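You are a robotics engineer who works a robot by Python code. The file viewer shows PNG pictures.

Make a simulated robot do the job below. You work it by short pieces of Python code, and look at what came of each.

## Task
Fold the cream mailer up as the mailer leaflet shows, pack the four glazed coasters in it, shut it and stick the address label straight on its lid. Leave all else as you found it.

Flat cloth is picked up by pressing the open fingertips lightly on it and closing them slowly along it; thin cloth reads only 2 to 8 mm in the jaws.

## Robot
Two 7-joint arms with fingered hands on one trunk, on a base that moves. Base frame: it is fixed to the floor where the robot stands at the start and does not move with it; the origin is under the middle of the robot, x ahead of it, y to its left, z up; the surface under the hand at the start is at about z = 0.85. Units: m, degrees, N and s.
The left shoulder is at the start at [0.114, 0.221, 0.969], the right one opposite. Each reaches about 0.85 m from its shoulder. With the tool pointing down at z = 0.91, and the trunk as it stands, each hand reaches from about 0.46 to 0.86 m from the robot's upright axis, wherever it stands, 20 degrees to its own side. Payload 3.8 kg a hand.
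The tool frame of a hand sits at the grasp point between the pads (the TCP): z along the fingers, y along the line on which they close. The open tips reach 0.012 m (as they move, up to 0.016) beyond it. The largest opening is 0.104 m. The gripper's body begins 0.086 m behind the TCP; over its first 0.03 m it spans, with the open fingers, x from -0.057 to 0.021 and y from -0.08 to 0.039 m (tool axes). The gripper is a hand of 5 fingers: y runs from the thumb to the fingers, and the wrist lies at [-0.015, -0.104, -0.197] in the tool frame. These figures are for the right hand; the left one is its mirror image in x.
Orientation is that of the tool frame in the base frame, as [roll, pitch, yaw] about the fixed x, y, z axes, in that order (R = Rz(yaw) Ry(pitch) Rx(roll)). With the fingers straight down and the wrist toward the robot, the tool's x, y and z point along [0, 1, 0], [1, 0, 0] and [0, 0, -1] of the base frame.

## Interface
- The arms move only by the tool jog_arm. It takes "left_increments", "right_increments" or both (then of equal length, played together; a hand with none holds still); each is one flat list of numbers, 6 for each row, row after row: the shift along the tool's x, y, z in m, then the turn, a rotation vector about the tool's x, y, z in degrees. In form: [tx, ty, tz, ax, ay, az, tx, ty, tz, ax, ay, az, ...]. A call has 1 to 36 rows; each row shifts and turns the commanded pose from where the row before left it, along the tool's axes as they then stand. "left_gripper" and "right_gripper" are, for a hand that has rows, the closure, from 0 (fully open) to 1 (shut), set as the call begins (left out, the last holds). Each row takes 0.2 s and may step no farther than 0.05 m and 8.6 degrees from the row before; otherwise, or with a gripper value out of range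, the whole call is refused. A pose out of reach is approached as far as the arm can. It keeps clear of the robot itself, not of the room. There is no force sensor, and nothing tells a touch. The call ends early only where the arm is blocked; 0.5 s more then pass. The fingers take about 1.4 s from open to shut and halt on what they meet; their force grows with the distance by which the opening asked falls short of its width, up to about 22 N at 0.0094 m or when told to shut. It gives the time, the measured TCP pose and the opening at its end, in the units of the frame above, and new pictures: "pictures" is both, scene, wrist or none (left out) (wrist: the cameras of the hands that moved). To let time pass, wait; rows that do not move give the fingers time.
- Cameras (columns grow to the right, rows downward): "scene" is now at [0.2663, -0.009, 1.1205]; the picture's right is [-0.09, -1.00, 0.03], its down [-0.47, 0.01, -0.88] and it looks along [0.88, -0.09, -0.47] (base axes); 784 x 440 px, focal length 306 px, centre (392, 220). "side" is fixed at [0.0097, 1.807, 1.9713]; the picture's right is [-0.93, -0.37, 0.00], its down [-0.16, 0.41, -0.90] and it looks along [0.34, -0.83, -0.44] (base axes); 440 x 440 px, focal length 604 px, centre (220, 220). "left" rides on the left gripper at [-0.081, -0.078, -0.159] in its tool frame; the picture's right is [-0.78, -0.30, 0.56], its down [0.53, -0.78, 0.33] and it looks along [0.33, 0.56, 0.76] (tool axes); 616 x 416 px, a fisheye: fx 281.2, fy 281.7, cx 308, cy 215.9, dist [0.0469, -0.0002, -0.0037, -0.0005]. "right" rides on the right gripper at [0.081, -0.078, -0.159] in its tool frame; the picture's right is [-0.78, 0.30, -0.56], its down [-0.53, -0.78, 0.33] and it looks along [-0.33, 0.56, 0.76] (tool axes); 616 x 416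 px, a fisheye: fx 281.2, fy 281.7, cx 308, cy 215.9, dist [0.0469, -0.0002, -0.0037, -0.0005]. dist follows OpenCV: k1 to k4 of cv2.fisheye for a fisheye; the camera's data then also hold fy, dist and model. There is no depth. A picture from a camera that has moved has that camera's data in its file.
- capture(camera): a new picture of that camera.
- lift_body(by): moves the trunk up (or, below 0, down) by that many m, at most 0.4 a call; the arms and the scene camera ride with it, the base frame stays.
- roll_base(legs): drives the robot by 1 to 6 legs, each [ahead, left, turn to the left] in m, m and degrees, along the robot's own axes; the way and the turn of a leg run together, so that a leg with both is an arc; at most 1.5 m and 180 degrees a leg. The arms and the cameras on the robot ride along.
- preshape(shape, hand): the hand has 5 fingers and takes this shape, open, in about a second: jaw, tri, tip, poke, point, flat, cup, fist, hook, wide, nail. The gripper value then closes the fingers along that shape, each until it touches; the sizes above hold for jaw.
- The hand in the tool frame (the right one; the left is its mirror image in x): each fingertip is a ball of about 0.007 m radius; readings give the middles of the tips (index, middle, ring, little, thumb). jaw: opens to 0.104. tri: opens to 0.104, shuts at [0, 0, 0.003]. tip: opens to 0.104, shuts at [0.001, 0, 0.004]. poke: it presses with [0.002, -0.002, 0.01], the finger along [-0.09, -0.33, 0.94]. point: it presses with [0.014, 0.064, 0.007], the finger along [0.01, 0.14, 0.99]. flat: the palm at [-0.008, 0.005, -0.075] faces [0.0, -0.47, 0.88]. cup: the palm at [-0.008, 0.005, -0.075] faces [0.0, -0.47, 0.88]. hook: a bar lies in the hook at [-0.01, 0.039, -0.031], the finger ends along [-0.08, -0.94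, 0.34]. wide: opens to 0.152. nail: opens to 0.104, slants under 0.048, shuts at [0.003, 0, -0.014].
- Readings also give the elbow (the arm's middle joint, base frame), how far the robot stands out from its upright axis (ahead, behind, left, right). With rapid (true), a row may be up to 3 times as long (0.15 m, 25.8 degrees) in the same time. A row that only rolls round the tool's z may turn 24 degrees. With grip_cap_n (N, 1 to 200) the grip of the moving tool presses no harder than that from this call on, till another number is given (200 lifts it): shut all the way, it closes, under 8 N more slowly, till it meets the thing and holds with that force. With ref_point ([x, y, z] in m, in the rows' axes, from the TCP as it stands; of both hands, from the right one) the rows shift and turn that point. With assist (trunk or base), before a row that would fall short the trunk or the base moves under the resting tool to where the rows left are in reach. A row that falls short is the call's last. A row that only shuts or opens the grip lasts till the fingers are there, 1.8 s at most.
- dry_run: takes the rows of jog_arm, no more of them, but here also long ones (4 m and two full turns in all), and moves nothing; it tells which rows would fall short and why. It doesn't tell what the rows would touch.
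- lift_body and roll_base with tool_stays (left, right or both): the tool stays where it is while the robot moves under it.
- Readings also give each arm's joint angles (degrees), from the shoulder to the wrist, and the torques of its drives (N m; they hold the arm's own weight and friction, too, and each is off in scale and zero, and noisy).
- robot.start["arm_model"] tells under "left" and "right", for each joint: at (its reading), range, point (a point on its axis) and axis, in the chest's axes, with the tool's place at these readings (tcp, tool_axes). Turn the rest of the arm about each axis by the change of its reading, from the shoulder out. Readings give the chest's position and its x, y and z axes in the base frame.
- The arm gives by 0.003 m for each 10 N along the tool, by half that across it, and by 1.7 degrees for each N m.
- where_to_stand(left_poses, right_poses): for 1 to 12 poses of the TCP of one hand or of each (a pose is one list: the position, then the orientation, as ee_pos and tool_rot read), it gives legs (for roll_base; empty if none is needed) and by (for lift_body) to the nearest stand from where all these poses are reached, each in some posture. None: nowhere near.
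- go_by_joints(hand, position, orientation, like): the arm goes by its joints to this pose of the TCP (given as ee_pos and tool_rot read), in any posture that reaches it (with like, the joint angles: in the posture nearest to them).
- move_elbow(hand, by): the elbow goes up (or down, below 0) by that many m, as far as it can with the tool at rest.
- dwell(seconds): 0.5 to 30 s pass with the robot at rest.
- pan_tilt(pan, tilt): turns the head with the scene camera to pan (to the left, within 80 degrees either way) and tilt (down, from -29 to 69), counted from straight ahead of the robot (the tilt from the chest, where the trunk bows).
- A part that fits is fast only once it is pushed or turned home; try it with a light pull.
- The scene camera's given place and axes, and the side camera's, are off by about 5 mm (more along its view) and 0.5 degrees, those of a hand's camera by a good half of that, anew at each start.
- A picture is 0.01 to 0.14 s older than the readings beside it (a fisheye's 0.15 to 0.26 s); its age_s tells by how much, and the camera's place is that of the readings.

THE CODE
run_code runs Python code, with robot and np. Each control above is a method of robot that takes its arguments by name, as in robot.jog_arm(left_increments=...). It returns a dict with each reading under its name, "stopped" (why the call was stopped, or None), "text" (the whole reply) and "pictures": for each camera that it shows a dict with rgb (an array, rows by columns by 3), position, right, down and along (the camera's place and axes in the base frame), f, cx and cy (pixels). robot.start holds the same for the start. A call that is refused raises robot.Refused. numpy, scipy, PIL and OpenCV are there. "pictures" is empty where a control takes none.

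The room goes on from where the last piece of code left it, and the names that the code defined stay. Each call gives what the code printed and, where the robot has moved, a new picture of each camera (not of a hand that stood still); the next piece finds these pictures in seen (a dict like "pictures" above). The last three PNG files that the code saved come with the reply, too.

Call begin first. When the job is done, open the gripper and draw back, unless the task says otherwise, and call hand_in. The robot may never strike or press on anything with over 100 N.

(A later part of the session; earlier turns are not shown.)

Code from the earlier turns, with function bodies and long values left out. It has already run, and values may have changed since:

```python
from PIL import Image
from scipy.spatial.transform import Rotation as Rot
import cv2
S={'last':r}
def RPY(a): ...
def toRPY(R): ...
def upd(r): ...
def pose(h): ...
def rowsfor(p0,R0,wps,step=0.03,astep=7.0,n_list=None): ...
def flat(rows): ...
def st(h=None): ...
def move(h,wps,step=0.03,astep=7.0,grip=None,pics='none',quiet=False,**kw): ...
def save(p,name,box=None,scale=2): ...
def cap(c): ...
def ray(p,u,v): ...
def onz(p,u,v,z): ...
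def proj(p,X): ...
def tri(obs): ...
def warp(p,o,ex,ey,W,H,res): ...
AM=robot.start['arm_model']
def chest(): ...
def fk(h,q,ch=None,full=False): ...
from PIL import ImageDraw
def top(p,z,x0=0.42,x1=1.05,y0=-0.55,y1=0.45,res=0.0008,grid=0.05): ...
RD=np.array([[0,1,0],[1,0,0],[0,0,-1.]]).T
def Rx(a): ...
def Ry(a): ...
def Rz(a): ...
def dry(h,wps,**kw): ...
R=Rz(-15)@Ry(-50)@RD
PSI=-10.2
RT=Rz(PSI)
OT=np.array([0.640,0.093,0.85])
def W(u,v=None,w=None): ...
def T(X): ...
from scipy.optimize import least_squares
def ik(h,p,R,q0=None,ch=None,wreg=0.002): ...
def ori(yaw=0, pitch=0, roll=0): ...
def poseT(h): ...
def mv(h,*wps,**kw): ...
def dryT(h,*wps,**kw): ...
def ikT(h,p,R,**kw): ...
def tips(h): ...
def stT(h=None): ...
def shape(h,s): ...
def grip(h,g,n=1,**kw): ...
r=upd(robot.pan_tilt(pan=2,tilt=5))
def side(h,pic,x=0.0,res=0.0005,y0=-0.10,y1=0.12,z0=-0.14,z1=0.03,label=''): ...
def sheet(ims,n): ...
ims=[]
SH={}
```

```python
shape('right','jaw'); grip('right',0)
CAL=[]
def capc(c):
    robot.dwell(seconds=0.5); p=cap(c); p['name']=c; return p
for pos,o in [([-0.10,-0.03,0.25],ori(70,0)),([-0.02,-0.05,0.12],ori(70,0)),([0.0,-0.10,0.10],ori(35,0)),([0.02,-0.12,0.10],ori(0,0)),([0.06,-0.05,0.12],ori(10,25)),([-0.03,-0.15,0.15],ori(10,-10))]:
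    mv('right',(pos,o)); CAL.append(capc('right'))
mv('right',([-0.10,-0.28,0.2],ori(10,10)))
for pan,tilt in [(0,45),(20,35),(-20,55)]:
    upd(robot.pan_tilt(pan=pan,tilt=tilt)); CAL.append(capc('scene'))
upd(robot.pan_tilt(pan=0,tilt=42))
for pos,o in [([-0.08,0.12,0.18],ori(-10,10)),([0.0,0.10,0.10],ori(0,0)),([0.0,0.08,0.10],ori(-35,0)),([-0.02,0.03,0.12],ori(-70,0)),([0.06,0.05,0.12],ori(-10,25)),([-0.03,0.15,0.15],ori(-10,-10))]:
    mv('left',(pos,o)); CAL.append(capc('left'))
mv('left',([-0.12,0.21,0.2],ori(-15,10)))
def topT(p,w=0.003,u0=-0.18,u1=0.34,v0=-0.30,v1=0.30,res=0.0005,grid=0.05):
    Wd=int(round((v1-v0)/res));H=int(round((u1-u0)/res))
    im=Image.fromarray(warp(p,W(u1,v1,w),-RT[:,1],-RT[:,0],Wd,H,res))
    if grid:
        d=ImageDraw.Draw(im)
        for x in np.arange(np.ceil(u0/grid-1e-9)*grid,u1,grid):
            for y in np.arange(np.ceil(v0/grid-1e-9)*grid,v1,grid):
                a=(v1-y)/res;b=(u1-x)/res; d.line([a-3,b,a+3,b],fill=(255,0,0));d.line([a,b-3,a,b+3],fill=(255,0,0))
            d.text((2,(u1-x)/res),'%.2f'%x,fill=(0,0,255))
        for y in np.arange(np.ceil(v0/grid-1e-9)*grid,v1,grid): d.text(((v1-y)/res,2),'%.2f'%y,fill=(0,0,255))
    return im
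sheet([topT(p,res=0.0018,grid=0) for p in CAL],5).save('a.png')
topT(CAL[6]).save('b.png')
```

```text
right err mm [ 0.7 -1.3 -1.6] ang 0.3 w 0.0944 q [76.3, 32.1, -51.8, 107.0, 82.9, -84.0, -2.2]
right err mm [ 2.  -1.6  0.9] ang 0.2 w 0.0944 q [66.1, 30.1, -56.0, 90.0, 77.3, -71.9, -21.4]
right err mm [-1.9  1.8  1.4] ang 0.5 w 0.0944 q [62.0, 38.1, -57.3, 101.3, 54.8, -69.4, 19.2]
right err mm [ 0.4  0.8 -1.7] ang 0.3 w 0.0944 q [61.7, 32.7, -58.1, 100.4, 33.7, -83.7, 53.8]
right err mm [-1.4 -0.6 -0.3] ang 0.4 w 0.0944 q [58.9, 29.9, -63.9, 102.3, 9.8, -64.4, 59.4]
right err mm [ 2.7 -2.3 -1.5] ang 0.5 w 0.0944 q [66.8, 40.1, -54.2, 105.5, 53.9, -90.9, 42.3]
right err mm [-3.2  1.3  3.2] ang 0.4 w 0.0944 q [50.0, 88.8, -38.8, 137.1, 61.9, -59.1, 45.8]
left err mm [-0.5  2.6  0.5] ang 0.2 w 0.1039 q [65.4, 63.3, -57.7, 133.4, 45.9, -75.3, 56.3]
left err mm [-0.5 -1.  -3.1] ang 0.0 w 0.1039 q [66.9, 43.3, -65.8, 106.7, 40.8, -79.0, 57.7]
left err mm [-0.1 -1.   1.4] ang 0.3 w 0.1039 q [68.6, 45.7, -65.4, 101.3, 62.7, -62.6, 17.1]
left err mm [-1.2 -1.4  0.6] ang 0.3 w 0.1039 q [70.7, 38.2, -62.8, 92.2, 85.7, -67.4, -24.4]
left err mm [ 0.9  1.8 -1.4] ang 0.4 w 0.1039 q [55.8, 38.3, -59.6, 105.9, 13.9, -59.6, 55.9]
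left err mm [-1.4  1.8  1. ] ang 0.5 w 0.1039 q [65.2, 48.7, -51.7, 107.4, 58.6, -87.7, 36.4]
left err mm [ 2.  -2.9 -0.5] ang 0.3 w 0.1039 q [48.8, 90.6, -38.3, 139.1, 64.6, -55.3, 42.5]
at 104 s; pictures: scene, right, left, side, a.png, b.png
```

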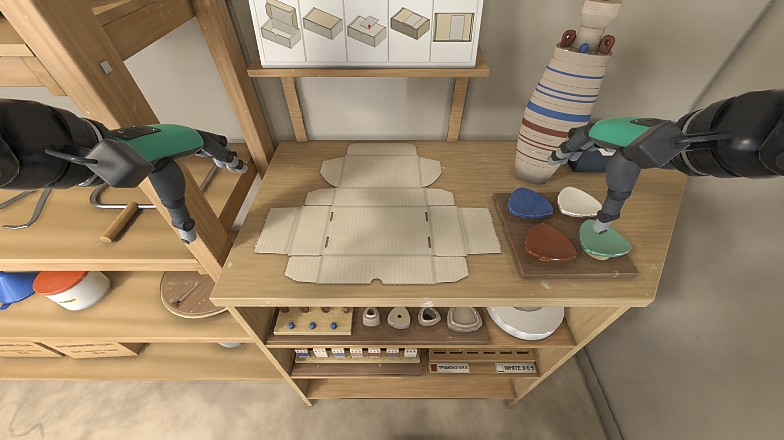

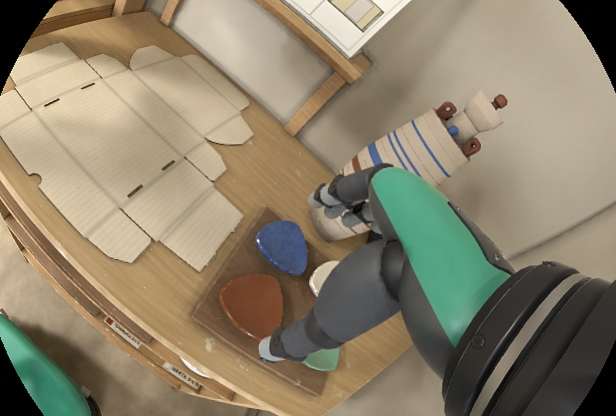

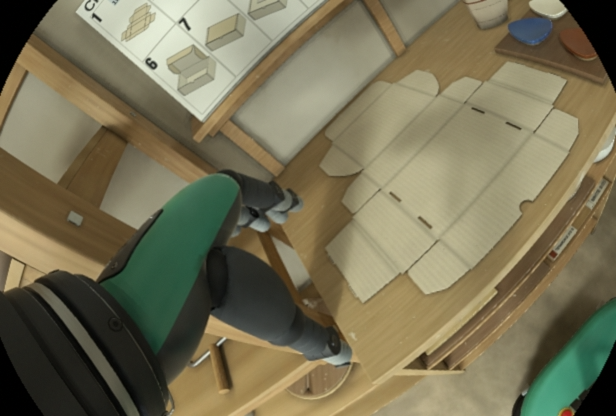

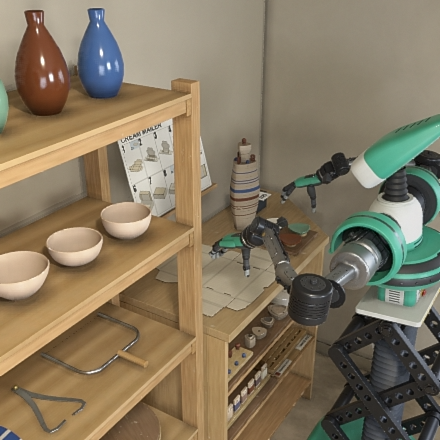

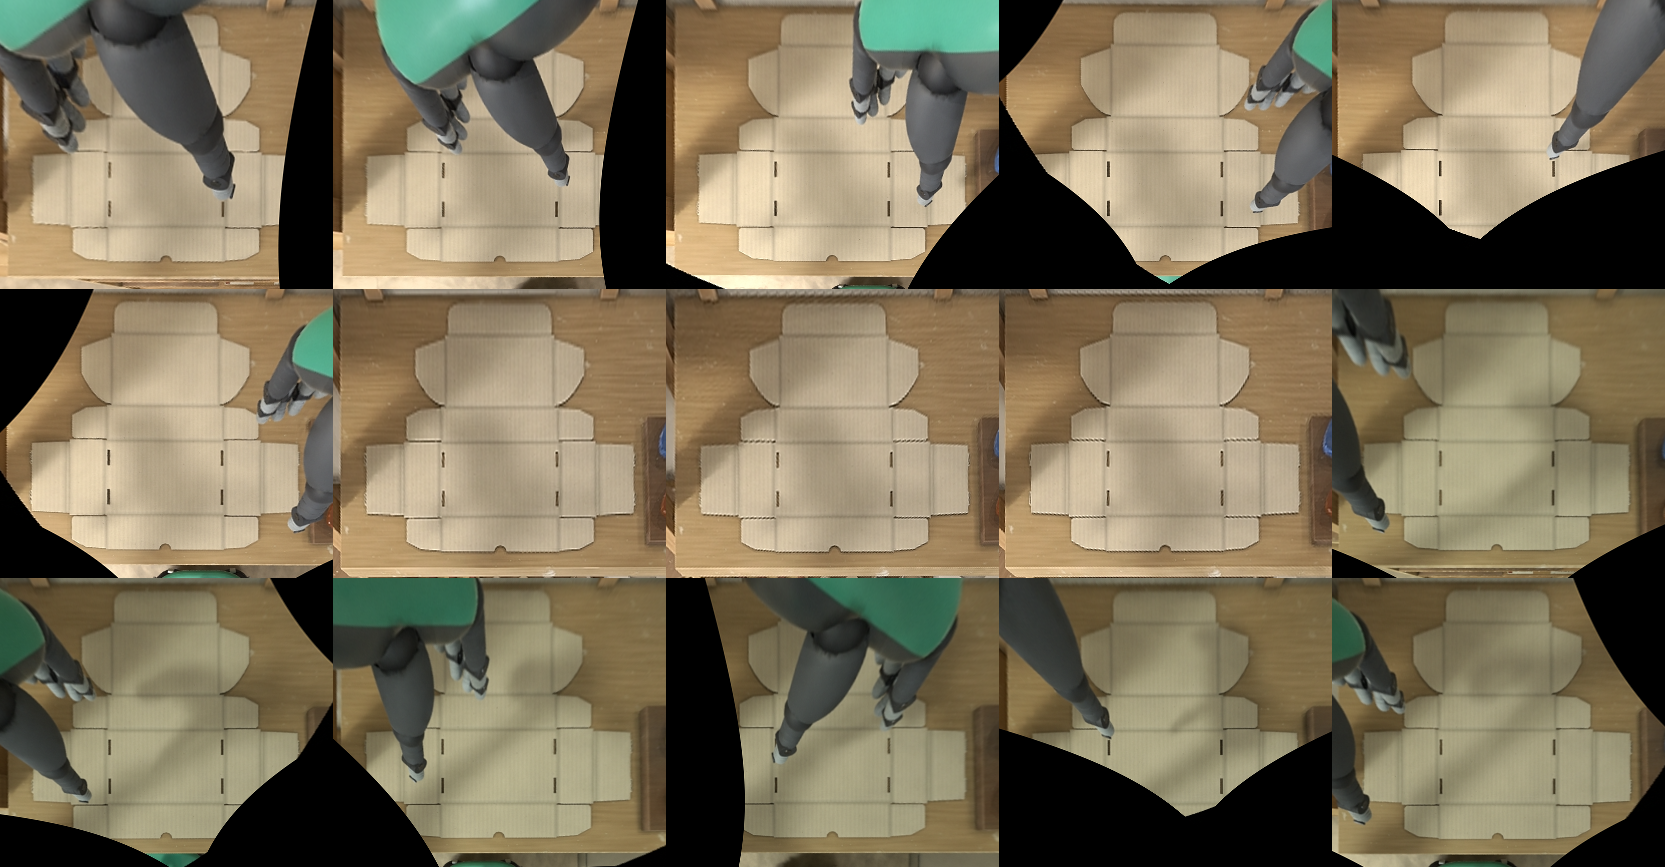

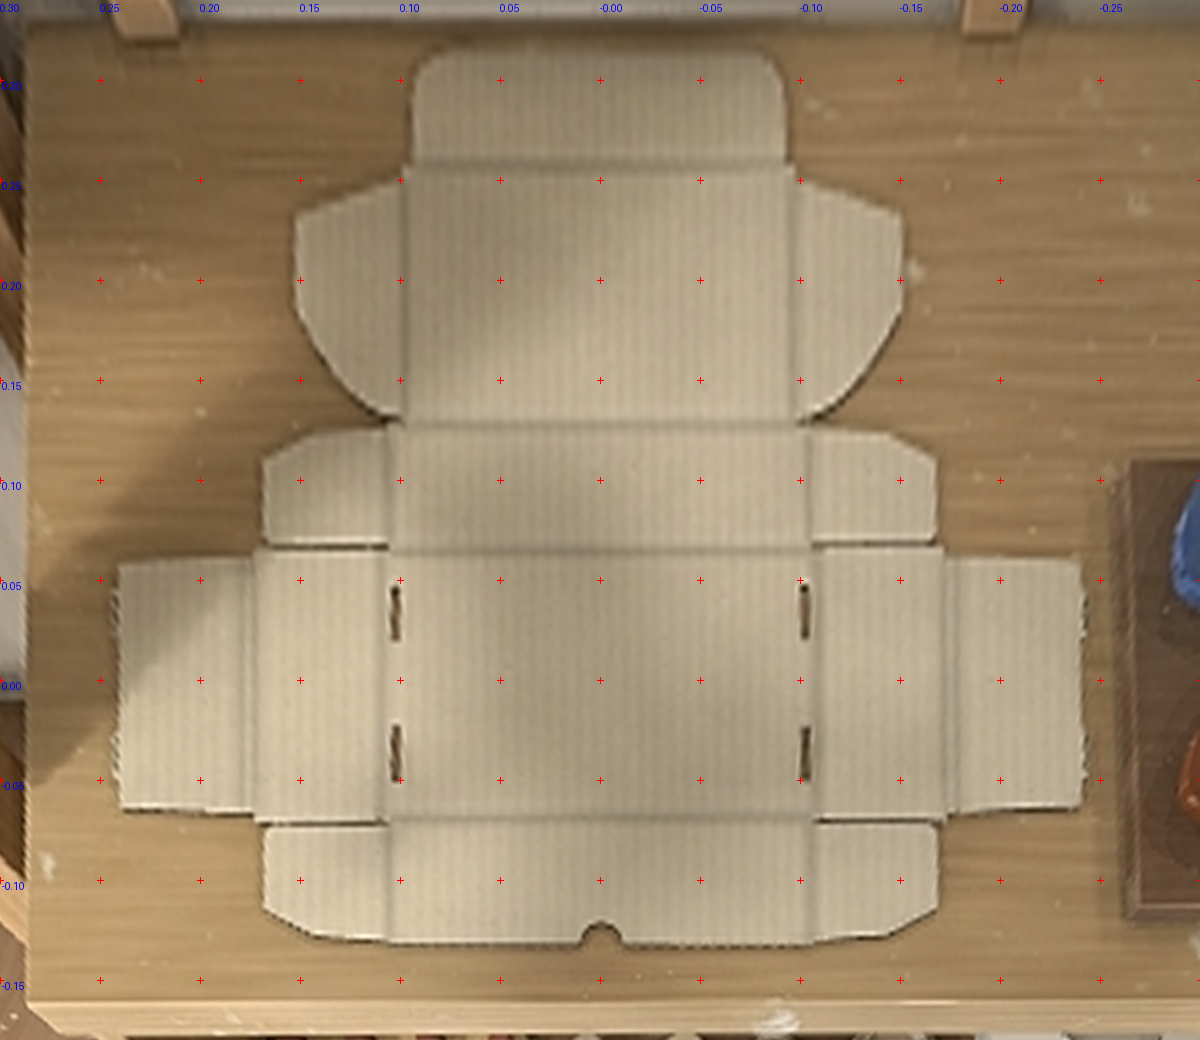

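```python
def px2T(a,b,u1=0.34,v1=0.30,res=0.0005): return np.array([u1-b*res,v1-a*res])
feat=[px2T(*x) for x in [(395,613),(396,753),(804,611),(805,753),(601,925),(400,420),(797,420),(296,215),(902,215),(120,563),(1080,560),(122,808),(1081,808),(264,908),(938,908),(257,546),(940,545),(257,821),(943,820),(425,60),(775,58),(264,460),(935,460)]]
def patch(p,f,half,res=0.0005,w=0.003):
    n=int(2*half/res)+1
    g=cv2.cvtColor(warp(p,W(f[0]+half,f[1]+half,w),-RT[:,1],-RT[:,0],n,n,res),cv2.COLOR_RGB2GRAY).astype(np.float32)
    return cv2.GaussianBlur(g,(0,0),2)
obs=[]
for j,f in enumerate(feat):
    t=patch(CAL[6],f,0.018)
    for i,p in enumerate(CAL):
        g=patch(p,f,0.026)
        if (g<5).mean()>0.01: continue
        m=cv2.matchTemplate(g,t,cv2.TM_CCOEFF_NORMED); _,mx,_,loc=cv2.minMaxLoc(m)
        if mx<0.85 or min(loc)==0 or max(loc)==m.shape[0]-1: continue
        a,b=loc; da=0.5*(m[b,a-1]-m[b,a+1])/(m[b,a-1]-2*m[b,a]+m[b,a+1]); db=0.5*(m[b-1,a]-m[b+1,a])/(m[b-1,a]-2*m[b,a]+m[b+1,a])
        X=W(f[0]-(b+db-16)*0.0005,f[1]-(a+da-16)*0.0005,0.003)
        obs.append((i,j,proj(p,X)))
print(len(obs))
def corr(p,c):
    A=np.array([p['right'],p['down'],p['along']]).T
    U,_,Vt=np.linalg.svd(A);A=U@Vt
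    q=dict(p); q['position']=np.array(p['position'])+A@c[:3]; B=A@Rot.from_rotvec(c[3:]).as_matrix()
    q['right'],q['down'],q['along']=B.T; return q
names=['right','left','scene']
def resid(x):
    C={n:x[6*k:6*k+6] for k,n in enumerate(names)}; zb=x[18]; F=x[19:].reshape(-1,2)
    cs=[corr(p,C[p['name']]) for p in CAL]
    r=[(proj(cs[i],W(F[j,0],F[j,1],zb))-uv)/0.5 for i,j,uv in obs]
    pr=np.r_[x[0:3]/0.003,x[3:6]/0.005,x[6:9]/0.003,x[9:12]/0.005,x[12:15]/0.006,x[15:18]/0.009]
    return np.r_[np.ravel(r),pr]
x0=np.r_[np.zeros(18),0.003,np.ravel(feat)]
s=least_squares(resid,x0,loss='soft_l1',x_scale=0.003)
print('rms px before',np.sqrt(np.mean(resid(x0)[:-18]**2))*0.5,'after',np.sqrt(np.mean(s.fun[:-18]**2))*0.5)
CC={n:s.x[6*k:6*k+6] for k,n in enumerate(names)}
for n in names: print(n,np.round(CC[n][:3]*1000,1),np.round(np.degrees(CC[n][3:]),2))
print('zb',s.x[18]); print(np.round(s.x[19:].reshape(-1,2),4))
def capc(c,wait=0.0):
    if wait: upd(robot.dwell(seconds=wait))
    p=cap(c); p=corr(p,CC[c]) if c in CC else p; p['name']=c; return p
topT(corr(CAL[3],CC['right']),w=s.x[18],u0=-0.15,u1=0.15,v0=-0.1,v1=0.27,res=0.00025,grid=0.02).save('a.png')
pic,ft,(pp_,RR_)=SH[('nail',0.7)]
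S0=dict(S); 
def side2(pic,pR,x=0.0,res=0.00015,y0=-0.06,y1=0.06,z0=-0.06,z1=0.02,ft=None):
    p,R=pR
    im=Image.fromarray(warp(pic,p+R@[x,y1,z0],-R[:,1],R[:,2],int((y1-y0)/res),int((z1-z0)/res),res)); d=ImageDraw.Draw(im)
    for y in np.arange(-0.1,0.121,0.01):
        for z in np.arange(-0.14,0.031,0.01):
            u=(y1-y)/res;v=(z-z0)/res; c=(255,0,0) if abs(y)+abs(z)>1e-6 else (0,255,0); d.line([u-3,v,u+3,v],fill=c);d.line([u,v-3,u,v+3],fill=c)
    for t in ([ft[0],ft[4]] if ft else []):
        u=(y1-t[1])/res;v=(t[2]-z0)/res;rr=0.007/res; d.ellipse([u-rr,v-rr,u+rr,v+rr],outline=(0,0,255))
    return im
sheet([side2(corr(SH[k][0],CC['scene']),SH[k][2],ft=SH[k][1]) for k in [('nail',0.7),('nail',0.5),('poke',0),('tip',0.5)]],2).save('b.png')
```

```text
244
rms px before 1.877923241509147 after 0.4675724143334581
right [1.4 0.3 0.6] [-0.14  0.05 -0.19]
left [ 0.  -0.8 -0.2] [ 0.13  0.26 -0.06]
scene [-1.7  0.1  5.5] [0.19 0.11 0.09]
zb 0.0019944458736710613
[[ 3.700e-02  1.024e-01]
 [-3.290e-02  1.020e-01]
 [ 3.760e-02 -1.015e-01]
 [-3.310e-02 -1.018e-01]
 [-1.189e-01  3.000e-04]
 [ 1.335e-01  9.920e-02]
 [ 1.334e-01 -9.810e-02]
 [ 2.359e-01  1.511e-01]
 [ 2.360e-01 -1.509e-01]
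 [ 6.250e-02  2.390e-01]
 [ 6.260e-02 -2.391e-01]
 [-5.990e-02  2.382e-01]
 [-6.050e-02 -2.390e-01]
 [-1.103e-01  1.681e-01]
 [-1.109e-01 -1.674e-01]
 [ 7.090e-02  1.709e-01]
 [ 7.020e-02 -1.695e-01]
 [-6.620e-02  1.715e-01]
 [-6.680e-02 -1.700e-01]
 [ 3.135e-01  8.690e-02]
 [ 3.148e-01 -8.810e-02]
 [ 1.134e-01  1.677e-01]
 [ 1.131e-01 -1.674e-01]]
at 104 s; pictures: a.png, b.png
```

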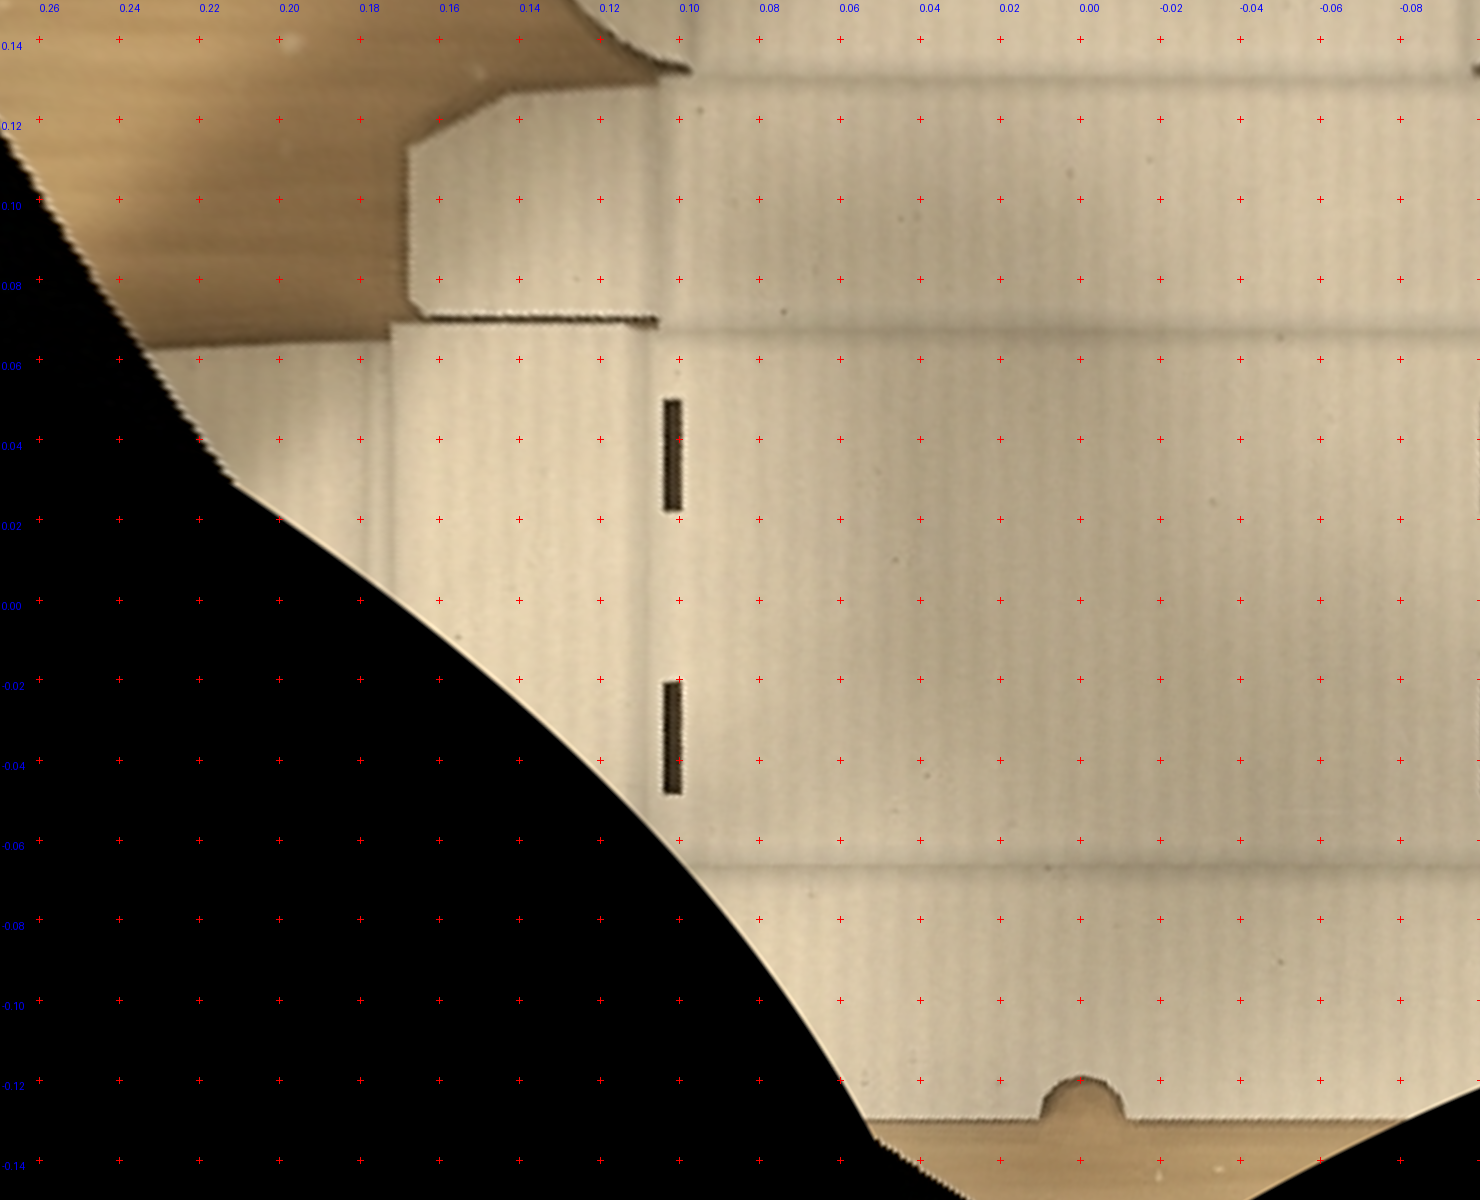

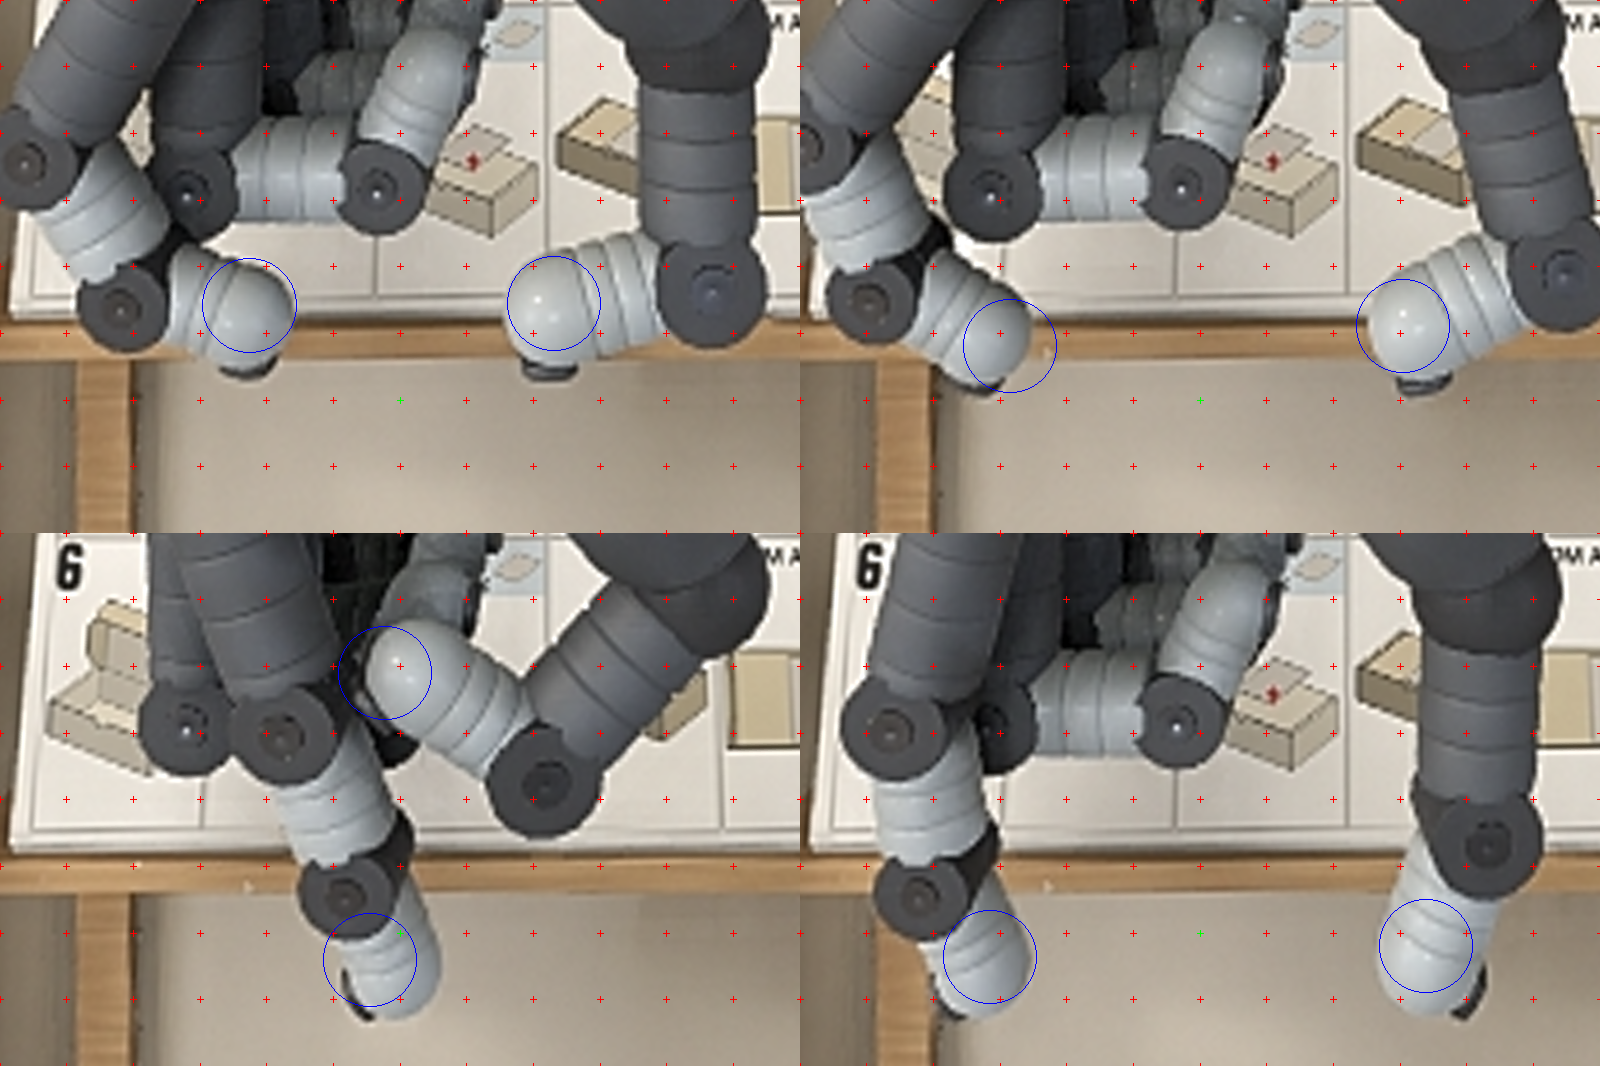

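```python
CMD={h:poseT(h) for h in('left','right')}
def sync(h): CMD[h]=poseT(h)
def dev(h):
    p,R=poseT(h); return np.round((p-CMD[h][0])*1000,1),np.round(np.degrees(Rot.from_matrix(R@CMD[h][1].T).as_rotvec()),1)
def path(p0,R0,wps,step,astep,ns=None):
    out=[];p,R=p0,R0
    for i,(p1,R1) in enumerate(wps):
        p1=p if p1 is None else np.array(p1,float); R1=R if R1 is None else R1
        rv=Rot.from_matrix(R.T@R1).as_rotvec()
        n=int(max(1,np.ceil(np.linalg.norm(p1-p)/step-1e-6),np.ceil(np.degrees(np.linalg.norm(rv))/astep-1e-6))) if ns is None else ns[i]
        for k in range(1,n+1): out.append((p+(p1-p)*k/n,R@Rot.from_rotvec(rv*k/n).as_matrix()))
        p,R=p1,R1
    return out
def torows(p,R,ps):
    rows=[]
    for p1,R1 in ps:
        rows+=list(R.T@(p1-p))+list(np.degrees(Rot.from_matrix(R.T@R1).as_rotvec())); p,R=p1,R1
    return [float(x) for x in rows]
class Stop(Exception): pass
def play(P,g=None,quiet=False,soft=False,**kw):
    n=max(len(v) for v in P.values())
    P={h:v+[v[-1]]*(n-len(v)) for h,v in P.items()}
    for i in range(0,n,36):
        a={}
        for h,v in P.items():
            a[h+'_increments']=torows(*CMD[h],v[i:i+36])
            if g and h in g and g[h] is not None: a[h+'_gripper']=float(g[h])
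        r=upd(robot.jog_arm(**a,**kw))
        for h,v in P.items(): CMD[h]=v[i:i+36][-1]
        if r['stopped']:
            print('STOPPED',r['stopped'],{h:dev(h) for h in P})
            for h in P: sync(h)
            if not soft: raise Stop(r['stopped'])
            return r
    if not quiet:
        for h in P: print(h[0],np.round(poseT(h)[0],4),'dev',*dev(h),'w',S[h+'_width'],'q',np.round(S[h+'_joint angles']).astype(int))
    return r
def mv(h,*wps,step=0.025,astep=6.0,g=None,**kw):
    return play({h:path(*CMD[h],wps,step,astep)},g={h:g},**kw)
def rel(h,d,**kw): return mv(h,(CMD[h][0]+np.array(d,float),None),**kw)
def mv2(L,Rr,step=0.025,astep=6.0,gl=None,gr=None,**kw):
    ns=[];a=CMD['left'];b=CMD['right']
    for l,r_ in zip(L,Rr):
        pa=path(*a,[l],step,astep);pb=path(*b,[r_],step,astep);ns.append(max(len(pa),len(pb)));a=pa[-1];b=pb[-1]
    return play({'left':path(*CMD['left'],L,step,astep,ns),'right':path(*CMD['right'],Rr,step,astep,ns)},g={'left':gl,'right':gr},**kw)
def dryT(h,*wps):
    ps=path(*CMD[h],wps,0.14,24); r=robot.dry_run(**{h+'_increments':torows(*CMD[h],ps)}); print(r['text'].split('\n')[0][:700]); return r
def ft(h,i): return np.array(S[h+'_fingertips'][i])
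def at(h,i,X,R): return (np.array(X,float)-R@ft(h,i),R)
shape('left','poke'); print(S['left_fingertips'],dev('left'))
RL=ori(-55,10)
ikT('left',*at('left',0,[0.02,0.06,0.01],RL))
mv('left',at('left',0,[0.02,0.06,0.10],RL),at('left',0,[0.02,0.06,0.025],RL))
for k in range(3): rel('left',[0,0,0]);
for k in range(9):
    rel('left',[0,0,-0.002],quiet=True); print(np.round(CMD['left'][0][2],4),dev('left'),np.round(tips('left')[0],4),ft('left',0),S['left_joint torques'])
```

```text
[[-0.0021, 0.003, 0.0041], [0.0086, -0.0041, -0.0424], [0.0243, -0.0067, -0.0516], [0.0381, -0.0079, -0.0557], [-0.0121, 0.0, -0.0385]] (array([-1. ,  0.9,  1.3]), array([-0.1,  0.2,  0.1]))
left q [ 52.  40. -55.  87.  77. -47. -26.] err 0.0 0.0 elb [-0.326  0.359  0.198] wr [-0.047  0.185  0.19 ]
l [0.0192 0.0632 0.0268] dev [-0.4 -1.  -1.7] [-0.2  0.2  0.2] w 0.0 q [ 53  40 -56  88  77 -48 -24]
l [0.0193 0.0634 0.0265] dev [-0.3 -0.8 -2. ] [-0.1  0.2  0.2] w 0.0 q [ 53  40 -56  88  77 -48 -24]
l [0.0192 0.0633 0.0266] dev [-0.4 -0.9 -1.9] [-0.1  0.2  0.2] w 0.0 q [ 53  40 -56  88  77 -48 -24]
l [0.0192 0.0632 0.0267] dev [-0.4 -1.  -1.8] [-0.1  0.2  0.2] w 0.0 q [ 53  40 -56  88  77 -48 -24]
0.0265 (array([-0.3, -1. , -0.5]), array([-0.1,  0.2,  0.2])) [0.0167 0.0607 0.0227] [-0.0036  0.      0.0034] [12.97, 1.73, 6.93, 3.4, 0.23, 0.87, -0.04]
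0.0245 (array([-0.8, -1.3, -0.1]), array([-0.1,  0.2,  0.2])) [0.0162 0.0604 0.0211] [-0.0036  0.      0.0034] [13.17, 1.92, 7.07, 3.38, 0.26, 0.85, -0.06]
0.0225 (array([ 0.4, -1.4, -0.3]), array([-0.2,  0.2,  0.2])) [0.0174 0.0603 0.0189] [-0.0036  0.      0.0034] [13.11, 2.9, 7.31, 3.39, 0.31, 0.85, -0.06]
0.0205 (array([-0.6, -0.3, -1. ]), array([-0.1,  0.2,  0.2])) [0.0164 0.0613 0.0162] [-0.0036  0.      0.0034] [13.12, 1.62, 6.96, 3.35, 0.27, 0.85, -0.06]
0.0185 (array([-2.2, -0.3, -0.8]), array([-0. ,  0.2,  0.2])) [0.0148 0.0613 0.0144] [-0.0036  0.      0.0034] [12.94, 2.64, 7.17, 3.66, 0.19, 0.88, 0.02]
0.0165 (array([-2.6, -0.9, -1.2]), array([-0.1,  0.3,  0.2])) [0.0144 0.0608 0.012 ] [-0.0036  0.      0.0034] [13.09, 2.7, 7.15, 3.72, 0.3, 0.83, -0.07]
0.0145 (array([-0.7,  0.3, -1.7]), array([-0. ,  0.2,  0.2])) [0.0163 0.0619 0.0095] [-0.0036  0.      0.0034] [13.15, 1.78, 6.72, 3.54, 0.25, 0.87, -0.03]
0.0125 (array([-0.2,  0.7, -0.7]), array([-0.1,  0.2,  0.2])) [0.0168 0.0623 0.0085] [-0.0036  0.      0.0034] [12.88, 2.18, 6.83, 3.55, 0.25, 0.64, -0.03]
0.0105 (array([-0.5,  0.6,  1.1]), array([-0.2,  0.1,  0.2])) [0.0171 0.0647 0.0083] [-0.0017 -0.0016  0.0031] [11.65, 2.52, 5.83, 2.8, 0.02, 0.62, -0.1]
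at 119 s; pictures: scene, left, side
```

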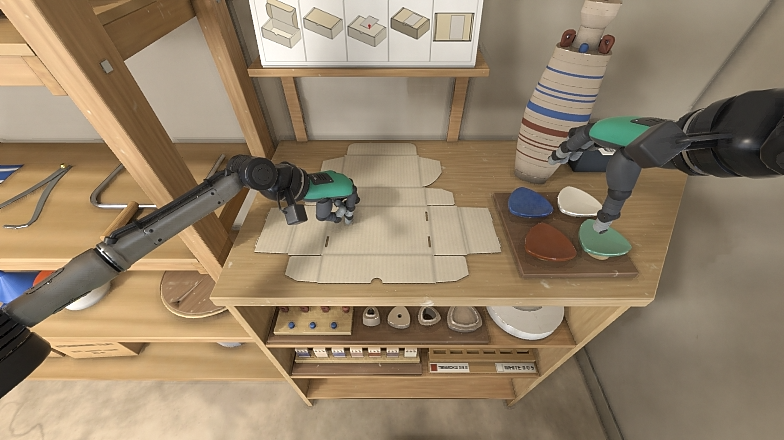

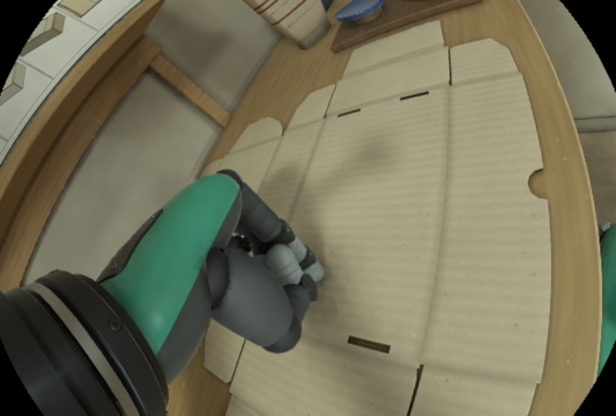

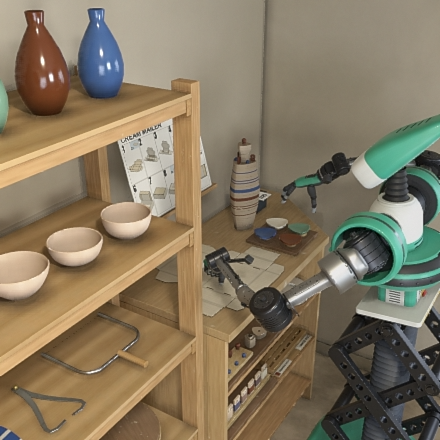

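```python
def force(h,tau0,pt=None):
    P,RR,pts,axs=fk(h,S[h+'_joint angles'],full=True)
    X=P if pt is None else W(pt)
    J=np.cross(axs,X-pts); d=np.array(S[h+'_joint torques'])-tau0
    wt=1/np.array([.3,.5,.25,.2,.06,.04,.04])
    F=-np.linalg.lstsq(J*wt[:,None],d*wt,rcond=None)[0]
    return np.round(RT.T@F,1)
def tq(h): return np.array(S[h+'_joint torques'])
rel('left',[0,0,-0.001])
shape('right','nail'); grip('right',0.7); print(S['right_fingertips'],dev('right'))
RN=ori(5,4)
ikT('right',*at('right',4,[-0.143,-0.045,0.02],RN))
dryT('right',at('right',4,[-0.143,-0.045,0.10],RN),at('right',4,[-0.143,-0.045,0.02],RN))
mv('right',at('right',4,[-0.143,-0.1,0.12],RN),at('right',4,[-0.143,-0.045,0.06],RN),at('right',4,[-0.143,-0.045,0.02],RN))
def touch(h,i,d,step=0.001,nmax=15,fth=2.0,verbose=True):
    d=np.array(d,float); d/=np.linalg.norm(d)
    rel(h,d*step,quiet=True); t0=tq(h); f0=ft(h,i)
    for k in range(nmax):
        rel(h,d*step,quiet=True); F=force(h,t0,tips(h)[i]); df=np.linalg.norm(ft(h,i)-f0)
        if verbose: print(k,np.round(tips(h)[i],4),dev(h)[0],'F',F,'df',round(df*1000,1))
        if -F@d>fth or df>0.0012: return True
    return False
touch('right',4,[0,0,-1])
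```

```text
l [0.0191 0.0633 0.014 ] dev [-0.5 -0.9  4.5] [-0.4 -0.1  0.2] w 0.0 q [ 52  40 -56  87  77 -47 -26]
[[0.0027, 0.0229, -0.0138], [-0.0092, -0.0042, -0.0473], [-0.025, -0.0068, -0.0551], [-0.0363, -0.0083, -0.0623], [0.0018, -0.0246, -0.0147]] (array([-0.4,  0.4,  1.1]), array([-0.2, -0. ,  0. ]))
right q [ 46.  32. -71. 120.  11. -86.  70.] err 0.0 0.0 elb [-0.33  -0.383  0.159] wr [-0.234 -0.07   0.197]
every row is in reach
r [-0.1167 -0.0424  0.0071] dev [0.6 2.1 0. ] [-0.2  0.1 -0.2] w 0.0325 q [ 48  32 -72 119  12 -86  71]
0 [-0.1423 -0.0436  0.0191] [0.7 1.3 1.1] F [-0.8 -0.6  1.2] df 0.0
1 [-0.1424 -0.0434  0.017 ] [0.7 1.5 0. ] F [-0.8 -0.4  1.1] df 0.0
2 [-0.1406 -0.0444  0.0172] [2.4 0.5 1.2] F [-0.8 -0.5  1.1] df 0.0
3 [-0.1427 -0.0435  0.0167] [0.3 1.3 1.7] F [-0.2  0.2  0.4] df 0.0
4 [-0.1422 -0.0416  0.015 ] [0.8 3.3 1. ] F [ 0.3  0.3 -0.3] df 0.0
5 [-0.1421 -0.0429  0.0131] [0.9 2.  0. ] F [-0.3 -0.5 -0. ] df 0.0
6 [-0.1416 -0.0423  0.0129] [1.4 2.6 0.8] F [-0.1 -0.   0.3] df 0.0
7 [-0.1415 -0.0422  0.0129] [1.5 2.7 1.8] F [-0.2 -0.5  0.2] df 0.0
8 [-0.142  -0.0425  0.0095] [ 1.   2.4 -0.6] F [-0.9 -0.5  0.9] df 0.0
9 [-0.1421 -0.0427  0.009 ] [ 0.8  2.2 -0.1] F [-0.  -0.1  0. ] df 0.0
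10 [-0.1419 -0.0429  0.0084] [1.1 2.1 0.4] F [-0.7 -0.8  1.7] df 0.0
11 [-0.1416 -0.0445  0.0063] [ 1.4  0.4 -0.7] F [0.5 0.  0.5] df 0.0
12 [-0.1415 -0.0441  0.0067] [1.5 0.9 0.7] F [ 0.2 -0.9  3.5] df 0.0
at 137 s; pictures: scene, right, side
```

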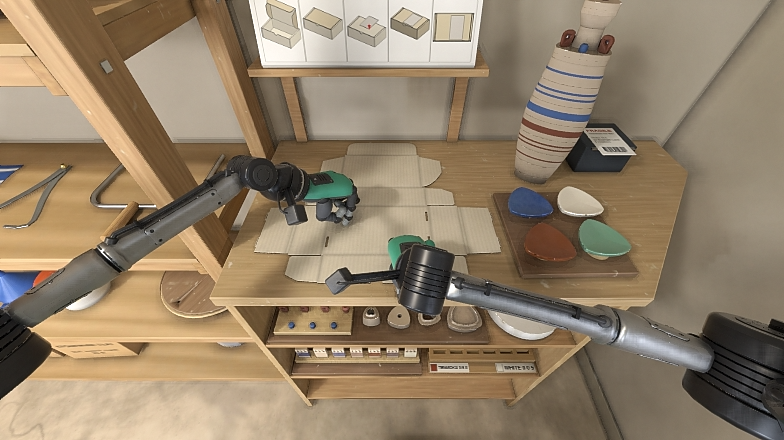

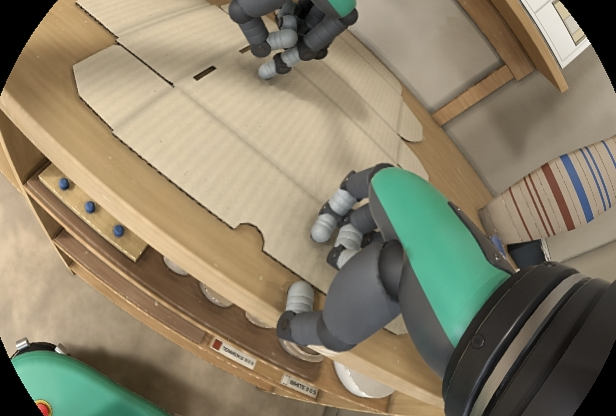

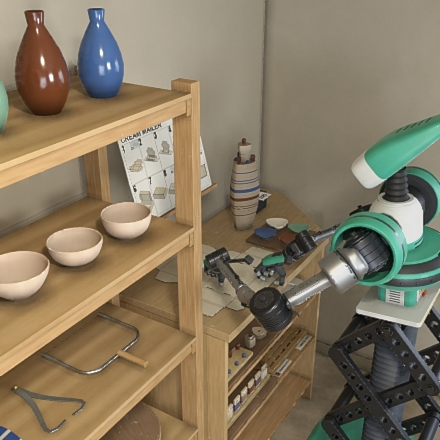

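```python
print(tips('left')[0],ft('left',0),tq('left'),dev('left'))
t0=tq('right'); ims=[]
for k in range(8):
    rel('right',[0.0025,0,0],quiet=True); print(k,np.round(tips('right')[4],4),dev('right')[0],'F',force('right',t0,tips('right')[4]),ft('right',4),'L',np.round(tips('left')[0],4))
    if k%2==1:
        ims.append(save(capc('right',0.5),'x.png',(200,170,400,370),4))
sheet(ims,2).save('a.png'); import os; os.remove('x.png')
```

```text
[0.01155054 0.06883429 0.0111227 ] [-0.0037 -0.0083 -0.0017] [11.18  2.98  5.17  2.53  0.    0.11 -0.13] (array([-0.2, -0.1,  1.4]), array([-0.3,  0.1,  0.3]))
0 [-0.1399 -0.041   0.0064] [0.6 3.9 0.4] F [-1.1 -0.7  0.9] [ 0.0018 -0.0246 -0.0147] L [0.0114 0.0689 0.0111]
1 [-0.1381 -0.0416  0.0096] [-0.1  3.4  3.6] F [-0.6  1.7 -1.2] [ 0.0018 -0.0246 -0.0147] L [0.0113 0.0691 0.0113]
2 [-0.1353 -0.0421  0.0077] [0.2 2.9 1.8] F [-0.8  1.2 -0.3] [ 0.0018 -0.0246 -0.0147] L [0.011  0.0707 0.0104]
3 [-0.1327 -0.0423  0.0084] [0.3 2.6 2.4] F [-2.3  1.3 -1.4] [ 0.0018 -0.0246 -0.0147] L [0.0142 0.0694 0.01  ]
4 [-0.1314 -0.0425  0.0073] [-0.9  2.4  1.3] F [-2.8  0.2 -2.7] [ 0.0018 -0.0246 -0.0147] L [0.0142 0.068  0.0113]
5 [-0.1291 -0.0425  0.0086] [-1.1  2.4  2.6] F [-4.1  0.7  0. ] [ 0.0018 -0.0246 -0.0147] L [0.0115 0.0676 0.0109]
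6 [-0.1244 -0.0438  0.0086] [0.7 0.7 2.1] F [-3.4 -0.6 -0.7] [ 0.0021 -0.0241 -0.0152] L [0.0126 0.0695 0.0108]
7 [-0.1214 -0.0425  0.0086] [0.3 2.4 1.9] F [-3.3 -0.4 -2.1] [ 0.0017 -0.0232 -0.0153] L [0.0123 0.0699 0.0118]
at 145 s; pictures: scene, right, side, a.png
```

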